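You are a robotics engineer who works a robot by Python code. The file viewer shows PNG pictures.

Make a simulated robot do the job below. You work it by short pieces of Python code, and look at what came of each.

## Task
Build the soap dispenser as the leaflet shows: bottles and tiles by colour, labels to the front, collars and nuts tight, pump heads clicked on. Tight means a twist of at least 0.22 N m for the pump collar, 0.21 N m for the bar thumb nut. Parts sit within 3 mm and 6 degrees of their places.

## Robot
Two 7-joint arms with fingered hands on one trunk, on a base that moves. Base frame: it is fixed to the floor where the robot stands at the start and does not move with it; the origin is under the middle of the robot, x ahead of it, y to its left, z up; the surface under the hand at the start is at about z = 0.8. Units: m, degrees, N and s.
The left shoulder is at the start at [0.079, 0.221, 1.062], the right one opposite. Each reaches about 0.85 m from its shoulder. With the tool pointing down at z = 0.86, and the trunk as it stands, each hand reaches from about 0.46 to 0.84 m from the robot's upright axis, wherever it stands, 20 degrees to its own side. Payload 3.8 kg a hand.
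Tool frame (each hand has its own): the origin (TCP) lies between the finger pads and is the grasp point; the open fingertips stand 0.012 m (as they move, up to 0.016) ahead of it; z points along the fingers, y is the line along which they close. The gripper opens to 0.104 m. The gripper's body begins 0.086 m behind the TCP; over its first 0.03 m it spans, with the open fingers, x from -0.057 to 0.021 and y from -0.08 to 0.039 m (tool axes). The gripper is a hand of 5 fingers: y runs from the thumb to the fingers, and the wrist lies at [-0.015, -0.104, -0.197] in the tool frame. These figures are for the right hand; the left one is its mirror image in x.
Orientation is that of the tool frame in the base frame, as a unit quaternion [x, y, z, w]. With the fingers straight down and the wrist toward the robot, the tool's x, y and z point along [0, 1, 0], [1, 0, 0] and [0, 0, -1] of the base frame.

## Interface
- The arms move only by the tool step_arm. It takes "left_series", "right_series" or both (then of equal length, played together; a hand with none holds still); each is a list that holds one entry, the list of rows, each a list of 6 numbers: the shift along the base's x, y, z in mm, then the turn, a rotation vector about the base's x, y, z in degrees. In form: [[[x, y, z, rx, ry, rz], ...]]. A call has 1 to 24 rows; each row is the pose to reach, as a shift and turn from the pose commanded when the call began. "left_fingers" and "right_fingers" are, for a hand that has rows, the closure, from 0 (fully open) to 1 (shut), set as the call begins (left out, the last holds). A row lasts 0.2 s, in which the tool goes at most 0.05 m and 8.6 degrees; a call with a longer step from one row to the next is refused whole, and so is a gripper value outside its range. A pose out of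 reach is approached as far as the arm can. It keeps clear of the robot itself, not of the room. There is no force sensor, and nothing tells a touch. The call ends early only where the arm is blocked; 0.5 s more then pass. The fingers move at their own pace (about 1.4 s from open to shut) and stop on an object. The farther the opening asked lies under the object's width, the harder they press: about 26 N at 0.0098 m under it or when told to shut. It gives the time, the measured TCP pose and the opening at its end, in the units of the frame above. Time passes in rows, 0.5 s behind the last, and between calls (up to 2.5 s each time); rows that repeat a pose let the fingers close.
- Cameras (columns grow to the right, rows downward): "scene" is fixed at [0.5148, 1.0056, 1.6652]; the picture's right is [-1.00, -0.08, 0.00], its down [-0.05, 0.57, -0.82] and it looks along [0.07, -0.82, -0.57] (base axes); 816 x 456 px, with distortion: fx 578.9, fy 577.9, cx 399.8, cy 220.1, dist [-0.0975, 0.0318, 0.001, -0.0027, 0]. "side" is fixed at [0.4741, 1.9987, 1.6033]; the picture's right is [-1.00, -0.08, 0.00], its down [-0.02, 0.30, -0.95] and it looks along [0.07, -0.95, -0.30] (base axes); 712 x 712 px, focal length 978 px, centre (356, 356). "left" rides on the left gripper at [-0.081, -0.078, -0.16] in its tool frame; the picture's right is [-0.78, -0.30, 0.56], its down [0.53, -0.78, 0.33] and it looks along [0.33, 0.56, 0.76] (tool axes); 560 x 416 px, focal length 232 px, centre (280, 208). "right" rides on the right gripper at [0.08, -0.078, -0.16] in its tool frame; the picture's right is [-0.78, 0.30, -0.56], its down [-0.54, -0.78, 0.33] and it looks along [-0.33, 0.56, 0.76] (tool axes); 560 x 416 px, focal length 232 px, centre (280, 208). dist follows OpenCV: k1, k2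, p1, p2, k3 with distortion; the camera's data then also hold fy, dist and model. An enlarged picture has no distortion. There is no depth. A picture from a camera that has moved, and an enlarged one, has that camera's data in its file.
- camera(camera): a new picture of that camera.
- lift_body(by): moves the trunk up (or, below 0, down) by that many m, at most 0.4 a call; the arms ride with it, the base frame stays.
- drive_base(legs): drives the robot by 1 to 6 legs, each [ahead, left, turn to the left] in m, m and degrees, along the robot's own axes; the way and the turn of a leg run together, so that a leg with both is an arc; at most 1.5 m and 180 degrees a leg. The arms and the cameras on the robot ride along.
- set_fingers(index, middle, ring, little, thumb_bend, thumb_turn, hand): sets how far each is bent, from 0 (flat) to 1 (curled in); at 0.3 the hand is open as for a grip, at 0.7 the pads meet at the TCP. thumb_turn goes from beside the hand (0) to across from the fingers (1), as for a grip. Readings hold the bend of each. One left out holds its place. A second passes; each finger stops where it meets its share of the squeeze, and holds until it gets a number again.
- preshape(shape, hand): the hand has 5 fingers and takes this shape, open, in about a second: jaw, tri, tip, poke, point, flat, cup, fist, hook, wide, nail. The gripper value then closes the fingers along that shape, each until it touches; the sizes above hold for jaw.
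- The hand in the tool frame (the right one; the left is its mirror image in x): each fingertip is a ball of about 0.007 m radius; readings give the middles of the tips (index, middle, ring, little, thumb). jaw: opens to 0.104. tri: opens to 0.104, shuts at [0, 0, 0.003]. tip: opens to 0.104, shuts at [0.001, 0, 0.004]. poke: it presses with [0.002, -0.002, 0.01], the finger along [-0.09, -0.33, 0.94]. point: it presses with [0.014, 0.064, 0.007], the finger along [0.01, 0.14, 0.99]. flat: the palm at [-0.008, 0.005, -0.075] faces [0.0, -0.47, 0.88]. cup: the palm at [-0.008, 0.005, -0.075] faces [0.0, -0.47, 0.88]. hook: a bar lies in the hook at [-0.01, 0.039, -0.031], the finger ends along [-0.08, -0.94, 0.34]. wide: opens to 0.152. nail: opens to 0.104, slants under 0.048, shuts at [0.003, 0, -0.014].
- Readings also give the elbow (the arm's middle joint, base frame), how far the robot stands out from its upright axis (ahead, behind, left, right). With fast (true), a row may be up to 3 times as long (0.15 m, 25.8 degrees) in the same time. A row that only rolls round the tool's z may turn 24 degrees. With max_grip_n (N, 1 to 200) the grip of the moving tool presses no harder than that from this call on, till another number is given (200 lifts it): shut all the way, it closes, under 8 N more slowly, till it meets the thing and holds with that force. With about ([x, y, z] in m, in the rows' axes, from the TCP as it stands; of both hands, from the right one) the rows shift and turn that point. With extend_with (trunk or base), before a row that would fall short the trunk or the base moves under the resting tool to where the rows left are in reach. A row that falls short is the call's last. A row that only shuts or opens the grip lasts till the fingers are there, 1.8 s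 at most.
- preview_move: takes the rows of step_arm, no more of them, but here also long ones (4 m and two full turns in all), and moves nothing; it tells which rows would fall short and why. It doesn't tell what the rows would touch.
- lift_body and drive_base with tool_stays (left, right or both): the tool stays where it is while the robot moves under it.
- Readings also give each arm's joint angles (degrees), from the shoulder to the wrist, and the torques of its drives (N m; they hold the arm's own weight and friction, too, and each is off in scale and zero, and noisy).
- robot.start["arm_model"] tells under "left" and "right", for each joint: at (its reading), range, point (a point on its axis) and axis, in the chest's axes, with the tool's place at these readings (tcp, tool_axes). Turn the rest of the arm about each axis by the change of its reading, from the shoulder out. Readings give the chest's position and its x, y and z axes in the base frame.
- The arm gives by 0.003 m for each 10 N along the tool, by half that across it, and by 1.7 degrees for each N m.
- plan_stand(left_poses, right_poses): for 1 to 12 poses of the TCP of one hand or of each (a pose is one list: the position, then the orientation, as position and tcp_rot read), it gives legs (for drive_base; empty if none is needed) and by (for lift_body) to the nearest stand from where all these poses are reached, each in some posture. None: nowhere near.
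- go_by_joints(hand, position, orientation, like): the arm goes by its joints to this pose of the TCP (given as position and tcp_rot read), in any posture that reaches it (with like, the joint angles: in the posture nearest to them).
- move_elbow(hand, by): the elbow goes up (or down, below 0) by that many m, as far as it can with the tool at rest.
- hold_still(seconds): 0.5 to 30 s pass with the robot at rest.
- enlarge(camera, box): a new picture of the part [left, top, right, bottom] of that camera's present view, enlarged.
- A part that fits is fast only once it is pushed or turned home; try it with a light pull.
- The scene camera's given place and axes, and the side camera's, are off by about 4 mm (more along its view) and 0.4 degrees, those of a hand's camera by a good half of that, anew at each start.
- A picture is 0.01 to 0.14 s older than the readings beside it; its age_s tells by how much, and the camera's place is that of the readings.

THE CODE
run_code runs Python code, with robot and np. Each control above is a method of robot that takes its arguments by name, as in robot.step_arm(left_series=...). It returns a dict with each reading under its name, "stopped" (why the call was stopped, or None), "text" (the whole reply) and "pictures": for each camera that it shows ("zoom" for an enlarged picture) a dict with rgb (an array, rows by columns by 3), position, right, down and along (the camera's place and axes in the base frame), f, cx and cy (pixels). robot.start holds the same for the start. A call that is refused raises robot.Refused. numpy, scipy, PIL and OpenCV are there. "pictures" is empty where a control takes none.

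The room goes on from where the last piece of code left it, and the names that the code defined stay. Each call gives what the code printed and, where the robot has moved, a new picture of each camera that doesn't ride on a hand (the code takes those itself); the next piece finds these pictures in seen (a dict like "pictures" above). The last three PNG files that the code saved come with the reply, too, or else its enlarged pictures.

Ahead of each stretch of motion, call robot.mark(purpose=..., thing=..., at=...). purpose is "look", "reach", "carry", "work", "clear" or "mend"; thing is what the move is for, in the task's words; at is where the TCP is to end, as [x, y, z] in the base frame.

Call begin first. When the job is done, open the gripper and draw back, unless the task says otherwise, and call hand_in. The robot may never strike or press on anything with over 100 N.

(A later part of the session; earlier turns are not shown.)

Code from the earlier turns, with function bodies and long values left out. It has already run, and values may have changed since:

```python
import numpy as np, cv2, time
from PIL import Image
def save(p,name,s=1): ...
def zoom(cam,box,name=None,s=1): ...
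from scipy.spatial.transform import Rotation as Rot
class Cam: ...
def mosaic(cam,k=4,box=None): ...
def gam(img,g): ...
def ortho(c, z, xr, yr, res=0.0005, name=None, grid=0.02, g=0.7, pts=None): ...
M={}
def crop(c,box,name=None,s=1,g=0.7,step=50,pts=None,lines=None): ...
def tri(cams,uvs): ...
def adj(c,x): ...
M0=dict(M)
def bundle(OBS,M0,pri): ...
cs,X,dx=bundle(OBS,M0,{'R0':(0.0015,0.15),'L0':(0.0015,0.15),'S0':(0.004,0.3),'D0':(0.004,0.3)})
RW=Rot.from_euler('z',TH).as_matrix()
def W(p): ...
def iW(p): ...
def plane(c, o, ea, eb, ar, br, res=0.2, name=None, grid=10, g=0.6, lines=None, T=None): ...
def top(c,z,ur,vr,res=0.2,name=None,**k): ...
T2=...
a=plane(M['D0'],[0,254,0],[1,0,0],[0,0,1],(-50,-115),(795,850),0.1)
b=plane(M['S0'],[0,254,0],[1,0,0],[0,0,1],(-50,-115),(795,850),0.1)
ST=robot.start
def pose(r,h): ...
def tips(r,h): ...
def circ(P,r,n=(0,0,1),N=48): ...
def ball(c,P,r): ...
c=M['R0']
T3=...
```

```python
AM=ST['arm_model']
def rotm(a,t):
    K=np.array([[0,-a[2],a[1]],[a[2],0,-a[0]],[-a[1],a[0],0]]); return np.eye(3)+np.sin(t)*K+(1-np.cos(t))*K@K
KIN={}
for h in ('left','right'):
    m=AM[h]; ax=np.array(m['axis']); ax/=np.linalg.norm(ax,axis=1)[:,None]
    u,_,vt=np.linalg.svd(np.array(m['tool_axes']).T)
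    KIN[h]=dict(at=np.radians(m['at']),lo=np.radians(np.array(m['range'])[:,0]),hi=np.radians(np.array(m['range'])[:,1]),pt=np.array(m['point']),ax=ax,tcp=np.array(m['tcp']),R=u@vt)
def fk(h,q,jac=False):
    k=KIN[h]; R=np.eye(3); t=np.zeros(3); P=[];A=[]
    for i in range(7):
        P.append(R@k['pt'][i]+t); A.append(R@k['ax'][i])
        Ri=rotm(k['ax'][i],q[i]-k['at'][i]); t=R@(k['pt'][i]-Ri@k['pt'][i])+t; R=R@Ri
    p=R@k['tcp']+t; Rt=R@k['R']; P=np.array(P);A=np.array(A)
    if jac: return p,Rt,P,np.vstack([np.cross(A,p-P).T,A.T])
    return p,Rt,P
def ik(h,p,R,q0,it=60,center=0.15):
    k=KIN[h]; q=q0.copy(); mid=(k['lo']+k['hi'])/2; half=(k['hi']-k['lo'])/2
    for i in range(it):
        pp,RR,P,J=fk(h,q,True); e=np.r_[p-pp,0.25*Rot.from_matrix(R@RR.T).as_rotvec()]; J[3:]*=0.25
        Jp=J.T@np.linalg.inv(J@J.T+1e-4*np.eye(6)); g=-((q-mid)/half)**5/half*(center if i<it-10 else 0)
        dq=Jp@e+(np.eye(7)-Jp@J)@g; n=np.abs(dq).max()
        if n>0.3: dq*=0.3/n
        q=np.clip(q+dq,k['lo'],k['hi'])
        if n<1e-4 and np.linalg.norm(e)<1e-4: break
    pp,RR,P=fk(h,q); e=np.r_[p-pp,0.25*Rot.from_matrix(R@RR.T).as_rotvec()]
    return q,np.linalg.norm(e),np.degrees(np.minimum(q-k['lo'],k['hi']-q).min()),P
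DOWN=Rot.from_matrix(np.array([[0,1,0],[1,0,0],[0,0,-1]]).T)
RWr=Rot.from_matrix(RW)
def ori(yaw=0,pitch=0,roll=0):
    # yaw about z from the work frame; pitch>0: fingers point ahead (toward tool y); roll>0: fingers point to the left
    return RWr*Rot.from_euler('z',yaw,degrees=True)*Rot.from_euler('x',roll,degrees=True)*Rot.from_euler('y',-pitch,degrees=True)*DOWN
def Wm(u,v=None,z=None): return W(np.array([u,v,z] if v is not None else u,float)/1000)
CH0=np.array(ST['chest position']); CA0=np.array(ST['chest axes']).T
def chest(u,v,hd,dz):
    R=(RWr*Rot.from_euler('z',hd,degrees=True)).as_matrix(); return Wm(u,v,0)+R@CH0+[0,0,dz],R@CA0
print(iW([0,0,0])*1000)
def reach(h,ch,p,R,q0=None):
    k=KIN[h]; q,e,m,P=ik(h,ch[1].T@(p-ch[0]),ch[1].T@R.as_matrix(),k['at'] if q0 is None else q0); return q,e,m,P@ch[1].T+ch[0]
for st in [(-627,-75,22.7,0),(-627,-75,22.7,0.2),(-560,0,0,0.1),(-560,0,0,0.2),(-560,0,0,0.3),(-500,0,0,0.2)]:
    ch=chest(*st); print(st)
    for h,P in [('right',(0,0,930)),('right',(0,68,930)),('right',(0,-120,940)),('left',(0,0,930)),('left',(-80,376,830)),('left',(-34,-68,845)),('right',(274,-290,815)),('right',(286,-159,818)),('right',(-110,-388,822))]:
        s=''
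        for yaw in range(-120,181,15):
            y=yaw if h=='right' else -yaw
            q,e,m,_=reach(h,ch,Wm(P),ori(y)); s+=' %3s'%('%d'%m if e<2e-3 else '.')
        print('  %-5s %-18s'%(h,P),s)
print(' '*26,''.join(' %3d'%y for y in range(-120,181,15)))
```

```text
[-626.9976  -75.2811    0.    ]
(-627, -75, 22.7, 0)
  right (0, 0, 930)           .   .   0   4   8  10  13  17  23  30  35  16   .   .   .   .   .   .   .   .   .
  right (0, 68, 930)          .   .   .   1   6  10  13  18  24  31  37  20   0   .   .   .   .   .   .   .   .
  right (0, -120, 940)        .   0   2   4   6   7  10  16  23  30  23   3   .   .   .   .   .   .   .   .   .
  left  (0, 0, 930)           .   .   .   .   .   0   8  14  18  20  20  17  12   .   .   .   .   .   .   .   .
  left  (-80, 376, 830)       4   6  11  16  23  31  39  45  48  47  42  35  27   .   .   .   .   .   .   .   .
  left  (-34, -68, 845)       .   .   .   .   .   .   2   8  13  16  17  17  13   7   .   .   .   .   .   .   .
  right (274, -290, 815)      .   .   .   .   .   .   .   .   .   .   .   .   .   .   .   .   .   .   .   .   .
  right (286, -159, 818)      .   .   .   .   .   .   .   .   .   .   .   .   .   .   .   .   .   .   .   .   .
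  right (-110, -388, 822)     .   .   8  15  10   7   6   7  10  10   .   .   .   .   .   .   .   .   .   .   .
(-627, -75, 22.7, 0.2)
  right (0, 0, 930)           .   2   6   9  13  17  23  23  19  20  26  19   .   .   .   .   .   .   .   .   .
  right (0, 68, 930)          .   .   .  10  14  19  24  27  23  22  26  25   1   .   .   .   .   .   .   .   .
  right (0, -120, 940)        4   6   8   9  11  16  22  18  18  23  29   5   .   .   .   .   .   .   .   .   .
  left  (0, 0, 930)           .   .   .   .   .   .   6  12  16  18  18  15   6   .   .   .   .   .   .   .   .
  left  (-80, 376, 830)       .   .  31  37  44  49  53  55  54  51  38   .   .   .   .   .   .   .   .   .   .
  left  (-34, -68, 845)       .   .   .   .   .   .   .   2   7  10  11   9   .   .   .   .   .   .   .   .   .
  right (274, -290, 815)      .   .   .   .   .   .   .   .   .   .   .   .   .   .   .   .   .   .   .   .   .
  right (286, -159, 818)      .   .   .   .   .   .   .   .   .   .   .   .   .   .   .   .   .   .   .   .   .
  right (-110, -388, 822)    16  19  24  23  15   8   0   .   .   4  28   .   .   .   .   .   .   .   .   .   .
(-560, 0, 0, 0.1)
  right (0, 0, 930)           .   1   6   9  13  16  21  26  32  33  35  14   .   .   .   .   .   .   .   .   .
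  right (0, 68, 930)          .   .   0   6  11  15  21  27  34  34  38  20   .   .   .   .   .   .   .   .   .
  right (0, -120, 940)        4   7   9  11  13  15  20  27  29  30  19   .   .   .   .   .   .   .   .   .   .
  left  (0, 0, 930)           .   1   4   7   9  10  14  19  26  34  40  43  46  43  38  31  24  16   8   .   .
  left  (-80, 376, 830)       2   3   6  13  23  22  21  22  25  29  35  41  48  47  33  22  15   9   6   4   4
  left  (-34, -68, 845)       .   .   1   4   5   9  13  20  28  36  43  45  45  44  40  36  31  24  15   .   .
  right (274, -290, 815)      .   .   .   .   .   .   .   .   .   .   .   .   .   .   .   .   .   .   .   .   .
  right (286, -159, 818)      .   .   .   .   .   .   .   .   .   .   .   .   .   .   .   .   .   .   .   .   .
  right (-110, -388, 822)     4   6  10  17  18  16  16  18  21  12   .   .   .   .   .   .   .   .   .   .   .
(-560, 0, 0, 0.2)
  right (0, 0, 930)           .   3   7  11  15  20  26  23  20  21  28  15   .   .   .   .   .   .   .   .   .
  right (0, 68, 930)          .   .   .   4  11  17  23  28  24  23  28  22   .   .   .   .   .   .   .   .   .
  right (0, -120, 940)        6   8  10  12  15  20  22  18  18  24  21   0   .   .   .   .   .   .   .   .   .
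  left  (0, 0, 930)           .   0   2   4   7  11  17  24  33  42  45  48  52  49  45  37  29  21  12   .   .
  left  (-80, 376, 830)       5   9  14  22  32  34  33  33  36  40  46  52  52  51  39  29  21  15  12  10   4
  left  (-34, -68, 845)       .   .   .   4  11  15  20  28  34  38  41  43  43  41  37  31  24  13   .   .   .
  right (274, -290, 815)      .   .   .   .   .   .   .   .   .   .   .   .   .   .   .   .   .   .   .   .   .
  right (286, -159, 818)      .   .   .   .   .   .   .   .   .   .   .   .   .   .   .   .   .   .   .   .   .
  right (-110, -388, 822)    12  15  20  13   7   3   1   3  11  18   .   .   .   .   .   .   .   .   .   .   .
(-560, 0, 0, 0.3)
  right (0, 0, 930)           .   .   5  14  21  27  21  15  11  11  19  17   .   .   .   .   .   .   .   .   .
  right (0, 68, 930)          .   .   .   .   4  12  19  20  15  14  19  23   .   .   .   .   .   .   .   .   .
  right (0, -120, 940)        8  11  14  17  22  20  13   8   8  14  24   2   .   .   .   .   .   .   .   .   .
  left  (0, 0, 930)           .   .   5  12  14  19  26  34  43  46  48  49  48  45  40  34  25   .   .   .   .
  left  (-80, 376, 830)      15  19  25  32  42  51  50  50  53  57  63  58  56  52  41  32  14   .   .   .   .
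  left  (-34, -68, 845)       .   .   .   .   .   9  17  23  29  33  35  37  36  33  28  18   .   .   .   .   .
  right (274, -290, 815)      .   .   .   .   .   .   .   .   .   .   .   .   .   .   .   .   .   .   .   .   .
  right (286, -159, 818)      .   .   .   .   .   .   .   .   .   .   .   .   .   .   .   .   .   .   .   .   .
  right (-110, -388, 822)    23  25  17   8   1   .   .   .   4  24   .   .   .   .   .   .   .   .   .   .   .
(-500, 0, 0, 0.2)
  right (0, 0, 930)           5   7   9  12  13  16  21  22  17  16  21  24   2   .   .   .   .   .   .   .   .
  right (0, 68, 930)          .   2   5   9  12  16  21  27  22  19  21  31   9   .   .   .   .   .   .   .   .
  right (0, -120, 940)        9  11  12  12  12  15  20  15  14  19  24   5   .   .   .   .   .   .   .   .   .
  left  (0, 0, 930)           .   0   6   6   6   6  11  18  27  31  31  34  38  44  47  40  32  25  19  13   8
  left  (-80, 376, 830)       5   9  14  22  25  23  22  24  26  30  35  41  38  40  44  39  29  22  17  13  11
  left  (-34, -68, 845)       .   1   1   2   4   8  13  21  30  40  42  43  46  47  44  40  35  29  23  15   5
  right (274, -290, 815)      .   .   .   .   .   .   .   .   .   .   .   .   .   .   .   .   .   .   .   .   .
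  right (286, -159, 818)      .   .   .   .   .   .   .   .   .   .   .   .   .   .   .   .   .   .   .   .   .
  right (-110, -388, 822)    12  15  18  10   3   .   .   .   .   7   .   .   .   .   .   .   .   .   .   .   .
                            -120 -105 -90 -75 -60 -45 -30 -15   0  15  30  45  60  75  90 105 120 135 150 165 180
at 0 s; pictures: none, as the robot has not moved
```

```python
qR2=KIN['right']['at'].copy(); qR2[4]+=np.pi; qR2[5]*=-1; qR2[6]+=np.pi
print(np.degrees(qR2),fk('right',qR2)[0],KIN['right']['tcp'])
def table(st,items,yaws=range(-120,181,15)):
    ch=chest(*st); print(st)
    for h,P,q0,pitch in items:
        s=''
        for yaw in yaws:
            y=yaw if h=='right' else -yaw
            q,e,m,_=reach(h,ch,Wm(P),ori(y,pitch),q0); s+=' %3s'%('%d'%m if e<2e-3 else '.')
        print('  %-5s %-18s %s %2d'%(h,P,'B' if q0 is not None else 'A',pitch),s)
    print(' '*31,''.join(' %3d'%y for y in yaws))
it=[('right',(0,0,935),qR2,0),('right',(0,-68,935),qR2,0),('right',(0,68,910),qR2,0),('right',(-4,-315,905),None,0),('right',(-4,-315,905),qR2,0),('right',(142,-310,905),None,0),('right',(142,-310,905),qR2,0),('right',(274,-290,815),qR2,15),('right',(286,-159,818),qR2,15),('right',(250,-55,825),qR2,0),('left',(0,-68,935),None,0),('left',(0,68,935),None,0),('left',(0,-120,940),None,0),('left',(80,279,905),None,0),('left',(91,82,815),None,0)]
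for st in [(-540,0,0,0.1),(-540,0,0,0.2),(-540,-60,0,0.15)]: table(st,it)
def P7(P,R): return [float(a) for a in np.r_[P,R.as_quat()]]
for poses in ([P7(Wm(286,-159,818),ori(0))],[P7(Wm(274,-290,815),ori(0)),P7(Wm(-70,0,825),ori(0))]):
    print(robot.plan_stand(right_poses=poses)['text'])
```

```text
[  91.31   51.05  -39.28  104.45   63.5  -103.92   36.65] [ 0.5071 -0.2507  0.116 ] [ 0.5071 -0.2507  0.116 ]
(-540, 0, 0, 0.1)
  right (0, 0, 935)        B  0    0   2   5   8   9   9  11  17  24  32  35  38  43  43  38  32  25  18  10   3   .
  right (0, -68, 935)      B  0    .   6   8   9   9   9  11  18  26  28  30  34  39  41  36  29  22  16   9   4   1
  right (0, 68, 910)       B  0    .   .   0   3   6   7  11  17  24  32  40  45  44  43  40  36  29  21  11   .   .
  right (-4, -315, 905)    A  0    5   6   7   8  14  22  25  25  26  12   .   .   .   .   .   .   .   .   .   .   .
  right (-4, -315, 905)    B  0    3   3   3   4  11  20  25  25  26  30  35  42  45  35  26  18  11   6   3   1   0
  right (142, -310, 905)   A  0    .  13  16  21  27  29  29  34  21   .   .   .   .   .   .   .   .   .   .   .   .
  right (142, -310, 905)   B  0    .  10   9  14  20  27  36  43  50  52  50  44  36   8   .   .   .   .   .   .   .
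  right (274, -290, 815)   B 15    .   .   .   .   .   .   8  27  23   .   .   .   .   .   .   .   .   .   .   .   .
  right (286, -159, 818)   B 15    .   .   .   .   .   .   .   .   8   .   .   .   .   .   .   .   .   .   .   .   .
  right (250, -55, 825)    B  0    .   .   .   .   .   .   .   .   .   .   .   .   .   .   .   .   .   .   .   .   .
  left  (0, -68, 935)      A  0    .   .   1   4   8  10  13  18  25  32  39  44  45  43  40  35  27  19  10   .   .
  left  (0, 68, 935)       A  0    .   7   8  10  10  10  13  19  26  28  30  34  39  41  35  29  22  15   9   4   1
  left  (0, -120, 940)     A  0    .   .   .   .   4   9  14  19  25  32  35  36  36  35  32  27  21  11   .   .   .
  left  (80, 279, 905)     A  0    1   3   4   7  13  21  29  38  44  48  51  47  40  31  23  14   .   .   .   .   .
  left  (91, 82, 815)      A  0    .   .   9  10  14  20  27  35  44  52  54  54  51  47  39  27   .   .   .   .   .
                                 -120 -105 -90 -75 -60 -45 -30 -15   0  15  30  45  60  75  90 105 120 135 150 165 180
(-540, 0, 0, 0.2)
  right (0, 0, 935)        B  0    .   1   2   3   4   7  13  21  30  39  40  42  47  51  45  38  30  23  15   8   .
  right (0, -68, 935)      B  0    .   4   4   4   4   8  15  24  33  33  35  38  44  50  43  35  27  20  14   8   4
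  right (0, 68, 910)       B  0    .   .   .   3   6  10  15  23  31  39  42  43  43  41  38  33  27  17   .   .   .
  right (-4, -315, 905)    A  0    8   9  12  16  19  14  14  17  26  16   .   .   .   .   .   .   .   .   .   .   .
  right (-4, -315, 905)    B  0    2   2   5  11  19  29  32  31  33  36  42  48  54  43  33  24  17  11   7   5   4
  right (142, -310, 905)   A  0    .   .  26  30  27  23  23  27  23   .   .   .   .   .   .   .   .   .   .   .   .
  right (142, -310, 905)   B  0    .   .  21  24  29  37  46  54  61  64  58  46  26   .   .   .   .   .   .   .   .
  right (274, -290, 815)   B 15    .   .   .   .   .   .   .   .   .   .   .   .   .   .   .   .   .   .   .   .   .
  right (286, -159, 818)   B 15    .   .   .   .   .   .   .   .   .   .   .   .   .   .   .   .   .   .   .   .   .
  right (250, -55, 825)    B  0    .   .   .   .   .   .   .   .   .   .   .   .   .   .   .   .   .   .   .   .   .
  left  (0, -68, 935)      A  0    .   .   1   4   6  10  15  22  30  38  43  44  44  42  39  34  28  20   .   .   .
  left  (0, 68, 935)       A  0    .   5   5   5   5   9  16  24  33  33  35  38  44  49  42  35  27  20  14   8   4
  left  (0, -120, 940)     A  0    .   .   .   .   1   9  15  21  26  31  34  36  36  34  30  25  18   1   .   .   .
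  left  (80, 279, 905)     A  0    4   5   9  14  21  29  39  48  51  54  60  57  48  38  29   8   .   .   .   .   .
  left  (91, 82, 815)      A  0    .   .   .  14  24  31  37  42  46  48  49  48  45  39  16   .   .   .   .   .   .
                                 -120 -105 -90 -75 -60 -45 -30 -15   0  15  30  45  60  75  90 105 120 135 150 165 180
(-540, -60, 0, 0.15)
  right (0, 0, 935)        B  0    .   .   1   3   5   7  12  18  26  34  42  45  46  44  41  36  30  22  13   .   .
  right (0, -68, 935)      B  0    .   3   5   6   6   7  11  18  27  35  36  39  44  47  41  34  27  20  13   6   0
  right (0, 68, 910)       B  0    .   .   .   .   0   7  14  20  25  29  33  34  34  33  30  24  17   1   .   .   .
  right (-4, -315, 905)    A  0    7   8   9  10  15  21  18  19  26  24   0   .   .   .   .   .   .   .   .   .   .
  right (-4, -315, 905)    B  0    4   4   4   4   9  18  27  25  26  29  33  39  46  43  33  25  18  12   7   4   3
  right (142, -310, 905)   A  0    .   .  18  22  28  27  25  28  31   8   .   .   .   .   .   .   .   .   .   .   .
  right (142, -310, 905)   B  0    .   .  12  15  21  28  36  45  52  56  56  51  43  25   .   .   .   .   .   .   .
  right (274, -290, 815)   B 15    .   .   .   .   .   .   .   .   .   .   .   .   .   .   .   .   .   .   .   .   .
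  right (286, -159, 818)   B 15    .   .   .   .   .   .   .   .   .   .   .   .   .   .   .   .   .   .   .   .   .
  right (250, -55, 825)    B  0    .   .   .   .   .   .   .   .   .   .   .   .   .   .   .   .   .   .   .   .   .
  left  (0, -68, 935)      A  0    0   2   5   7   8   9  13  19  27  35  37  40  45  47  42  35  28  20  13   5   0
  left  (0, 68, 935)       A  0    .   7   8   7   7   9  15  24  26  27  29  34  40  43  36  29  22  15  10   5   3
  left  (0, -120, 940)     A  0    .   .   1   4   7   9  13  19  26  34  42  45  46  44  41  36  29  21  12   .   .
  left  (80, 279, 905)     A  0    1   4   8  13  21  29  39  48  50  55  57  50  40  31  21   .   .   .   .   .   .
  left  (91, 82, 815)      A  0    .   .  12  15  19  26  34  44  53  59  59  58  54  49  38   .   .   .   .   .   .
                                 -120 -105 -90 -75 -60 -45 -30 -15   0  15  30  45  60  75  90 105 120 135 150 165 180
legs: [[0.15, -0.075, 0.0]]
by: 0.0
legs: [[0.15, -0.075, 0.0]]
by: 0.0
at 0 s; pictures: scene, side
```

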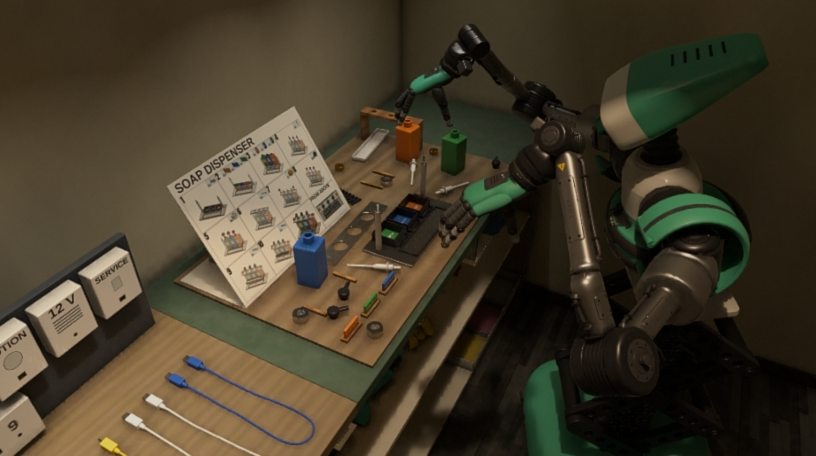

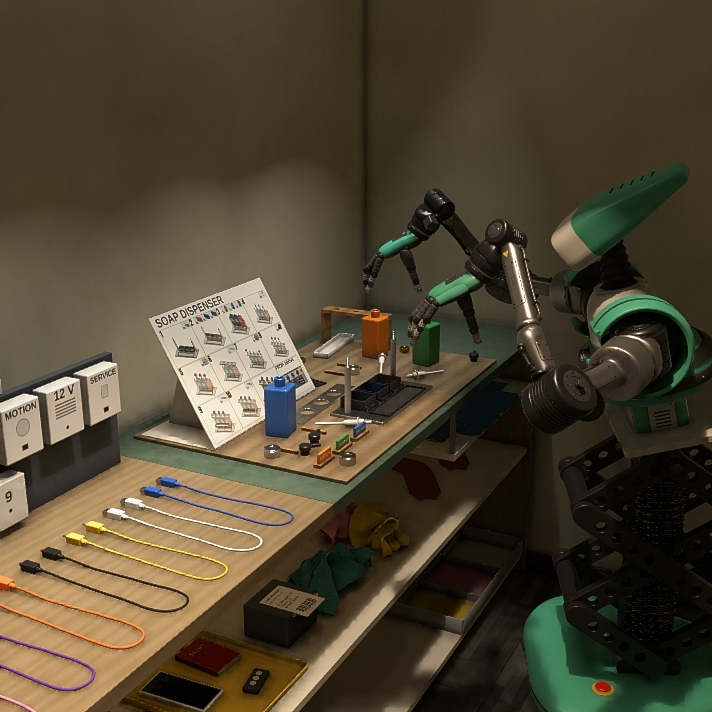

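```python
cL=adj(mosaic('left',2,[200,100,560,416]),dx['L0']); cD=adj(mosaic('side',2,[300,356,712,712]),dx['D0']); cS=adj(mosaic('scene',2,[330,200,816,456]),dx['S0'])
def Wline(a,b): return np.array([Wm(a),Wm(b)])
L=[(Wline((-190,-500,800),(-190,450,800)),(255,0,0)),(Wline((-190,-500,0),(-190,450,0)),(255,255,0)),(Wline((-190,-500,200),(-190,450,200)),(0,255,255)),(circ([0,0,0.2],0.316),(255,0,255))]
for c,n in ((cL,'a.png'),(cD,'b.png'),(cS,'c.png')): crop(c,[0,0,c.img.shape[1],c.img.shape[0]],n,s=1.2,g=0.5,lines=L,step=100)
```

```text
at 0 s; pictures: a.png, b.png, c.png
```

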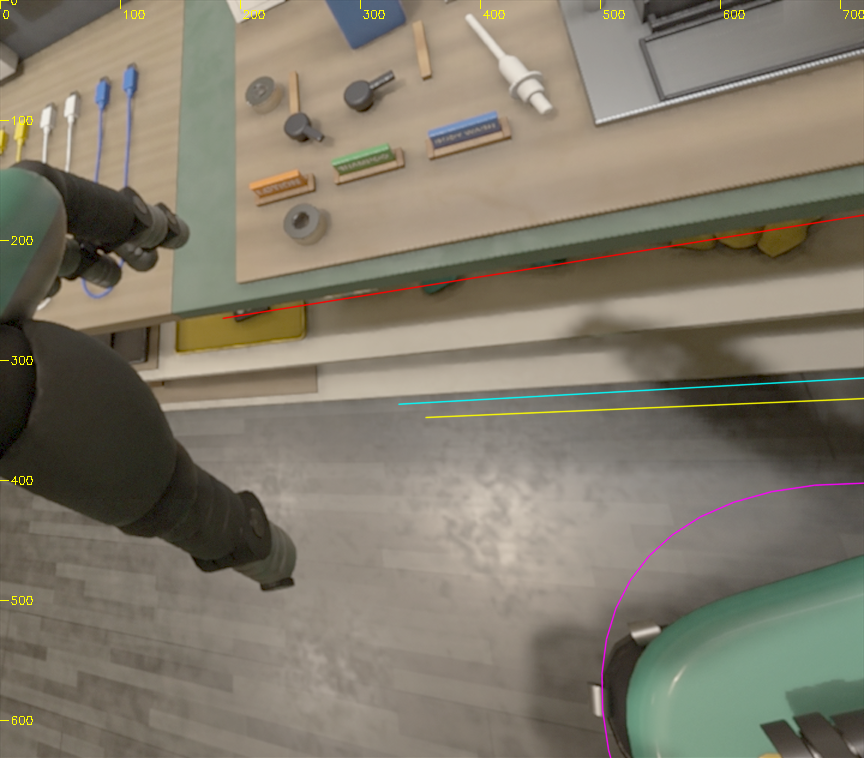

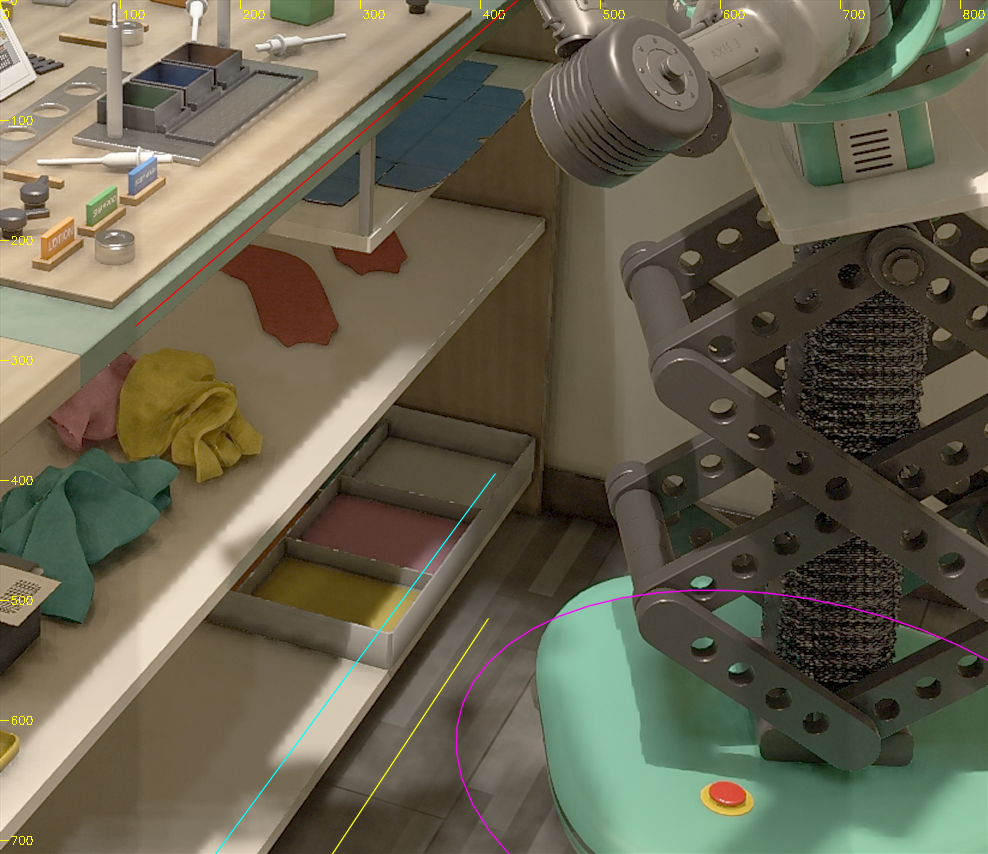

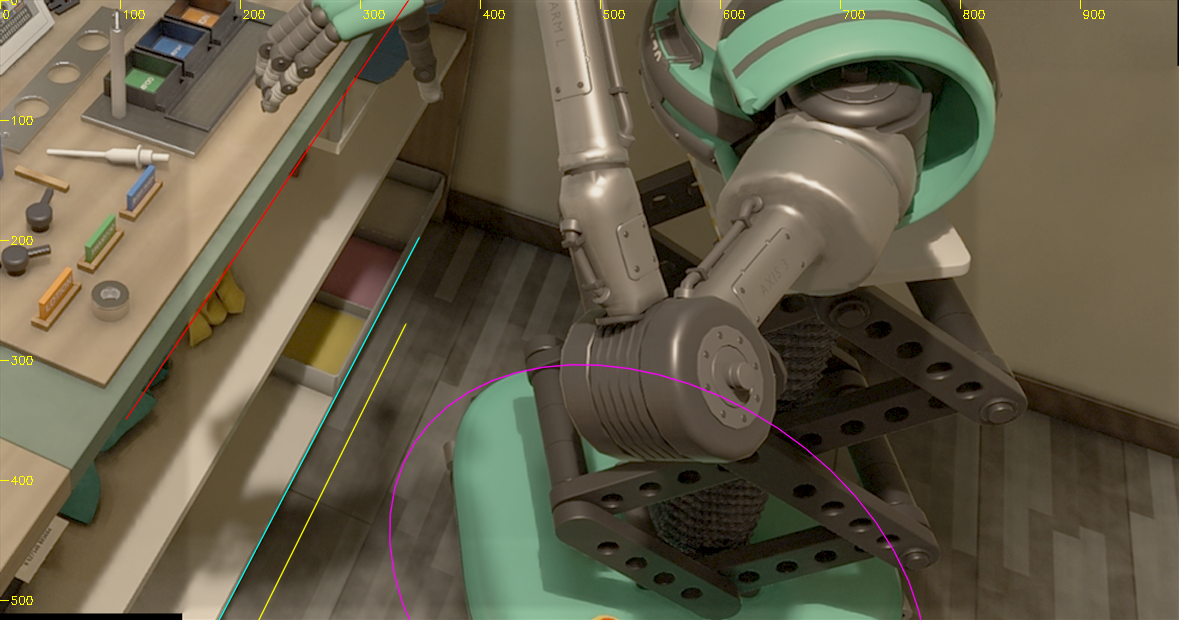

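```python
it=[('right',(0,0,935),qR2,0),('right',(0,-120,940),qR2,0),('right',(-4,-315,905),qR2,0),('right',(142,-310,905),qR2,0),('right',(274,-290,815),qR2,0),('right',(274,-290,815),qR2,15),('right',(286,-159,818),qR2,0),('right',(286,-159,818),qR2,15),('right',(250,-55,825),qR2,0),('right',(-110,-388,822),qR2,0),('right',(-70,0,825),qR2,20),('left',(0,-68,935),None,0),('left',(0,68,935),None,0),('left',(-80,220,830),None,0),('left',(-122,356,817),None,0),('left',(80,279,905),None,0),('left',(250,-55,825),None,0)]
for st in [(-490,-20,0,0.12),(-490,-20,0,0.2)]: table(st,it)
# base corner from left + scene cameras
print(iW(cL.onz((646/1.2,633/1.2),0.08))*1000, cL.onz((646/1.2,633/1.2),0.08), cS.onz((447/1.2,452/1.2),0.08), cL.onz((800/1.2,572/1.2),0.15))
```

```text
(-490, -20, 0, 0.12)
  right (0, 0, 935)        B  0    .   .   7   9  10  10  10  14  20  27  27  29  33  38  41  36  30  23  17  11   6
  right (0, -120, 940)     B  0    .   .   8  10   9   8   9  16  16  16  18  21  27  33  37  31  24  18  13   9   6
  right (-4, -315, 905)    B  0    3   3   3   3   8  17  14  14  15  19  23  29  36  43  33  24  16  10   6   4   3
  right (142, -310, 905)   B  0    0   1   4   9  16  24  33  42  49  52  54  49  41  32  23   9   .   .   .   .   .
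  right (274, -290, 815)   B  0    .   .   .   .   .   8  30  35  33  20   .   .   .   .   .   .   .   .   .   .   .
  right (274, -290, 815)   B 15    .   .   .   .   .  36  45  51  54  46  29   .   .   .   .   .   .   .   .   .   .
  right (286, -159, 818)   B  0    .   .   .   .   .   .   .   8  19   8   .   .   .   .   .   .   .   .   .   .   .
  right (286, -159, 818)   B 15    .   .   .   .   .   .  25  34  40  42  34   .   .   .   .   .   .   .   .   .   .
  right (250, -55, 825)    B  0    .   .   .   .   .   .   .  19  25  27  26   .   .   .   .   .   .   .   .   .   .
  right (-110, -388, 822)  B  0    1   3   8  12   9   7   6   7  10  15  20  25  31  34  38  40  28  19  13   9   6
  right (-70, 0, 825)      B 20    .   .   .   0   0   3   4   9  22  17  15  17  22  28  37  47  36  26  17   8   0
  left  (0, -68, 935)      A  0    .   0   6   9  10  11  12  15  21  29  30  32  35  41  42  37  30  24  17  10   5
  left  (0, 68, 935)       A  0    .   .   7  11  10   9  10  16  17  17  18  22  27  33  37  31  25  19  13   9   6
  left  (-80, 220, 830)    A  0    .   .   2   1   4   9   6   5   5   7  11  16  21  27  32  37  28  21  15  12   9
  left  (-122, 356, 817)   A  0    2   5  10  11   8   6   6   7  10  15  20  25  31  34  36  41  33  24  16  11   7
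  left  (80, 279, 905)     A  0    4   4   4   6  13  21  31  32  34  37  42  49  44  34  26  17  10   4   1   .   .
  left  (250, -55, 825)    A  0    .   .   .   .   .   .   .   .   .   8   .   .   .   .   .   .   .   .   .   .   .
                                 -120 -105 -90 -75 -60 -45 -30 -15   0  15  30  45  60  75  90 105 120 135 150 165 180
(-490, -20, 0, 0.2)
  right (0, 0, 935)        B  0    .   .   5   6   5   4   8  16  24  31  31  33  37  43  47  41  34  27  20  14   9
  right (0, -120, 940)     B  0    .   .   7   6   4   5  12  21  20  20  22  26  31  37  44  36  29  22  17  12   9
  right (-4, -315, 905)    B  0    3   2   2   7  15  23  21  20  22  25  29  35  41  48  39  29  21  15  11   8   7
  right (142, -310, 905)   B  0    6   6  10  15  23  31  41  50  54  58  63  57  47  37  26   .   .   .   .   .   .
  right (274, -290, 815)   B  0    .   .   .   .   .   .   .   .   .   .   .   .   .   .   .   .   .   .   .   .   .
  right (274, -290, 815)   B 15    .   .   .   .   .   .  25  35  34  17   .   .   .   .   .   .   .   .   .   .   .
  right (286, -159, 818)   B  0    .   .   .   .   .   .   .   .   .   .   .   .   .   .   .   .   .   .   .   .   .
  right (286, -159, 818)   B 15    .   .   .   .   .   .   .   8  23  12   .   .   .   .   .   .   .   .   .   .   .
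  right (250, -55, 825)    B  0    .   .   .   .   .   .   .   .   .   .   .   .   .   .   .   .   .   .   .   .   .
  right (-110, -388, 822)  B  0    5   9  14  22  20  18  17  19  21  25  30  35  33  36  42  43  32  24  19  15  13
  right (-70, 0, 825)      B 20    .   .   .   .   0   3   9  20  34  30  28  30  34  40  49  51  38  27  17   7   .
  left  (0, -68, 935)      A  0    .   0   4   5   6   7  10  16  25  34  34  36  40  45  47  42  34  27  20  14   8
  left  (0, 68, 935)       A  0    .   .   6   7   5   6  12  21  22  21  23  26  31  37  44  36  29  22  17  12   9
  left  (-80, 220, 830)    A  0    .   1   1   4  11  19  17  16  16  18  21  26  31  36  41  43  33  26  20  16  14
  left  (-122, 356, 817)   A  0    7  10  16  22  19  17  17  19  21  25  30  31  29  32  37  43  38  30  23  19  16
  left  (80, 279, 905)     A  0    2   3   6  11  19  28  38  38  40  43  48  55  50  40  31  22  14   8   4   2   .
  left  (250, -55, 825)    A  0    .   .   .   .   .   .   .   .   .   .   .   .   .   .   .   .   .   .   .   .   .
                                 -120 -105 -90 -75 -60 -45 -30 -15   0  15  30  45  60  75  90 105 120 135 150 165 180
[-511.9029  170.6623   80.    ] [0.2012 0.1824 0.08  ] [ 0.2087 -0.2398  0.08  ] [ 0.2251 -0.0143  0.15  ]
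at 0 s; pictures: none, as the robot has not moved
```

```python
LOG=[]
def show(r,hands=('left','right')):
    global last
    last=r
    if r.get('stopped'): print('STOPPED',r['stopped'])
    for h in hands:
        p,R=pose(r,h); e=(RWr.inv()*R*DOWN.inv()).as_euler('ZXY',degrees=True)
        print(h,'uvz',np.round(iW(p)*1000,1),'yaw/pitch/roll',np.round([e[0],-e[2],e[1]],1),'open',r[h+'_opening'],r[h+'_shape'],'q',r[h+'_joint angles'])
robot.mark(purpose='reach',thing='tiles',at=[float(a) for a in Wm(-47,193,1076)])
r=robot.lift_body(by=0.14,tool_stays='both'); show(r); print(r['chest position'],r['chest axes'])
r=robot.drive_base(legs=[[0.146,0.027,-22.7]]); show(r); print(r['text'])
```

```text
left uvz [-301.1  291.  1074.5] yaw/pitch/roll [22.7 -0.2  0. ] open 0.1037 jaw q [61.2, 65.8, -43.5, 131.0, 59.1, -89.6, 54.1]
right uvz [ -11.6  -89.5 1058.9] yaw/pitch/roll [22.7 -0.2  0. ] open 0.1036 jaw q [66.5, 54.9, -48.7, 103.9, -125.2, 81.9, -141.5]
[-0.0098, 0.0002, 1.2191] [[0.9972, 0.0, -0.0742], [0.0, 1.0, 0.0], [0.0742, 0.0, 0.9972]]
left uvz [ -44.5  193.6 1075.7] yaw/pitch/roll [-0.  -0.1  0.1] open 0.1037 jaw q [61.3, 65.9, -43.4, 131.1, 59.3, -89.8, 54.1]
right uvz [  73.  -270.  1059.8] yaw/pitch/roll [ 0.1 -0.2 -0. ] open 0.1036 jaw q [66.5, 54.9, -48.6, 104.0, -125.1, 82.0, -141.5]
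t: 5.0
left_position: [0.6411, 0.023, 1.0757]
left_tcp_rot: [0.833, 0.554, 0.0, -0.001]
left_opening: 0.1037
left_shape: jaw
left_bend: [0.3, 0.3, 0.3, 0.3, 0.3, 0.97]
left_fingertips: [[-0.0051, 0.0587, 0.0032], [0.0109, 0.0586, 0.0038], [0.0279, 0.0602, 0.0005], [0.0427, 0.0563, -0.0191], [0.0, -0.0591, 0.0018]]
left_joint angles: [61.3, 65.9, -43.4, 131.1, 59.3, -89.8, 54.1]
left_joint torques: [12.26, 3.76, 10.83, 0.49, -0.5, 0.36, -0.06]
left_elbow: [0.4834, 0.3776, 1.1589]
right_position: [0.5704, -0.45, 1.0598]
right_tcp_rot: [0.832, 0.555, -0.001, -0.001]
right_opening: 0.1036
right_shape: jaw
right_bend: [0.3, 0.3, 0.3, 0.3, 0.3, 0.97]
right_fingertips: [[0.0065, 0.0585, 0.0029], [-0.0103, 0.0585, 0.0043], [-0.028, 0.0593, -0.0002], [-0.0436, 0.0567, -0.0195], [-0.0003, -0.0585, 0.0016]]
right_joint angles: [66.5, 54.9, -48.6, 104.0, -125.1, 82.0, -141.5]
right_joint torques: [11.92, 1.69, 7.07, 3.88, -0.22, -0.47, 0.33]
right_elbow: [0.1663, -0.4959, 1.1475]
trunk travel left (down, up): [-0.29, 0.166]
robot x, y, heading: [0.1541, -0.0032, -22.4]
stands out: [0.638, 0.376, 0.555, 0.526]
chest position: [0.1418, 0.0005, 1.2192]
chest axes: [[0.9205, -0.3835, -0.075], [0.3846, 0.9231, 0.0], [0.0692, -0.0289, 0.9972]]
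at 5 s; pictures: scene, side
```

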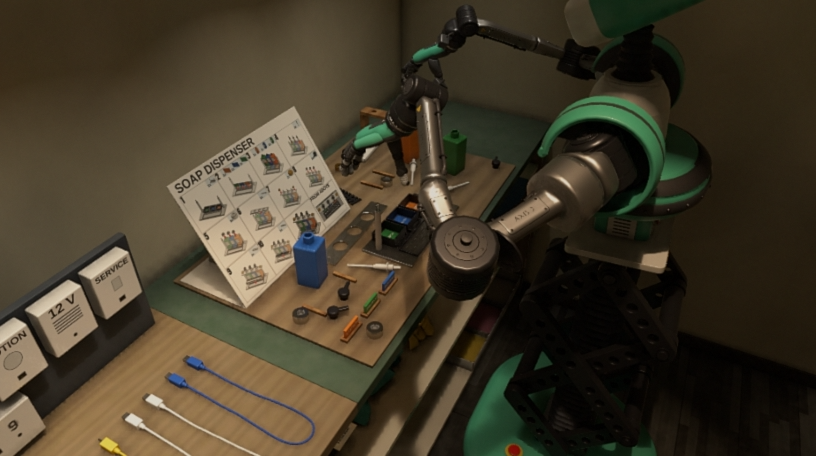

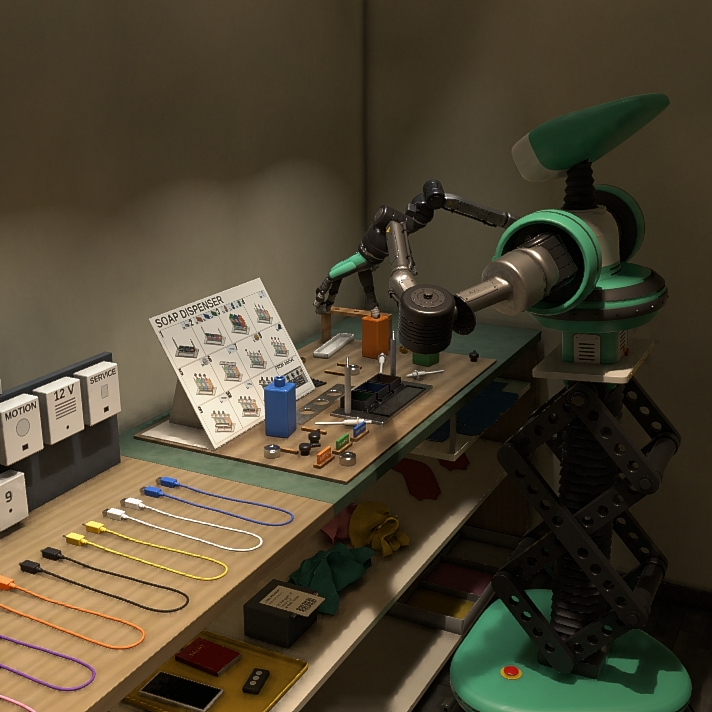

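```python
POSE={'R0':pose(ST,'right'),'L0':pose(ST,'left')}
def snap(key,h,k=4,box=None):
    c=mosaic(h,k,box); c.hand=h; M0[key]=c; POSE[key]=pose(last,h); return c
c=snap('L1','left',4,[230,0,560,416]); crop(c,[0,0,c.img.shape[1],1300],'a.png',step=100)
c=snap('R1','right',4,[0,0,420,416]); crop(c,[0,0,c.img.shape[1],c.img.shape[0]],'b.png',step=100,s=0.9)
for k in ('L0','L1','R0','R1'):
    p,R=POSE[k]; print(k,R.inv().apply(M0[k].pos-p)*1000, (R.inv()*Rot.from_matrix(M0[k].R.T)).as_rotvec(degrees=True))
```

```text
L0 [ -79.9     -79.2503 -159.0764] [ -38.5617  -38.7208 -143.4712]
L1 [ -79.5275  -78.6439 -160.1575] [ -38.5036  -38.4599 -143.6523]
R0 [  79.8  -78.7 -161.1] [-38.4975  38.4929 143.6394]
R1 [  79.4609  -76.864  -160.9315] [-38.6422  38.5025 143.669 ]
at 5 s; pictures: a.png, b.png
```

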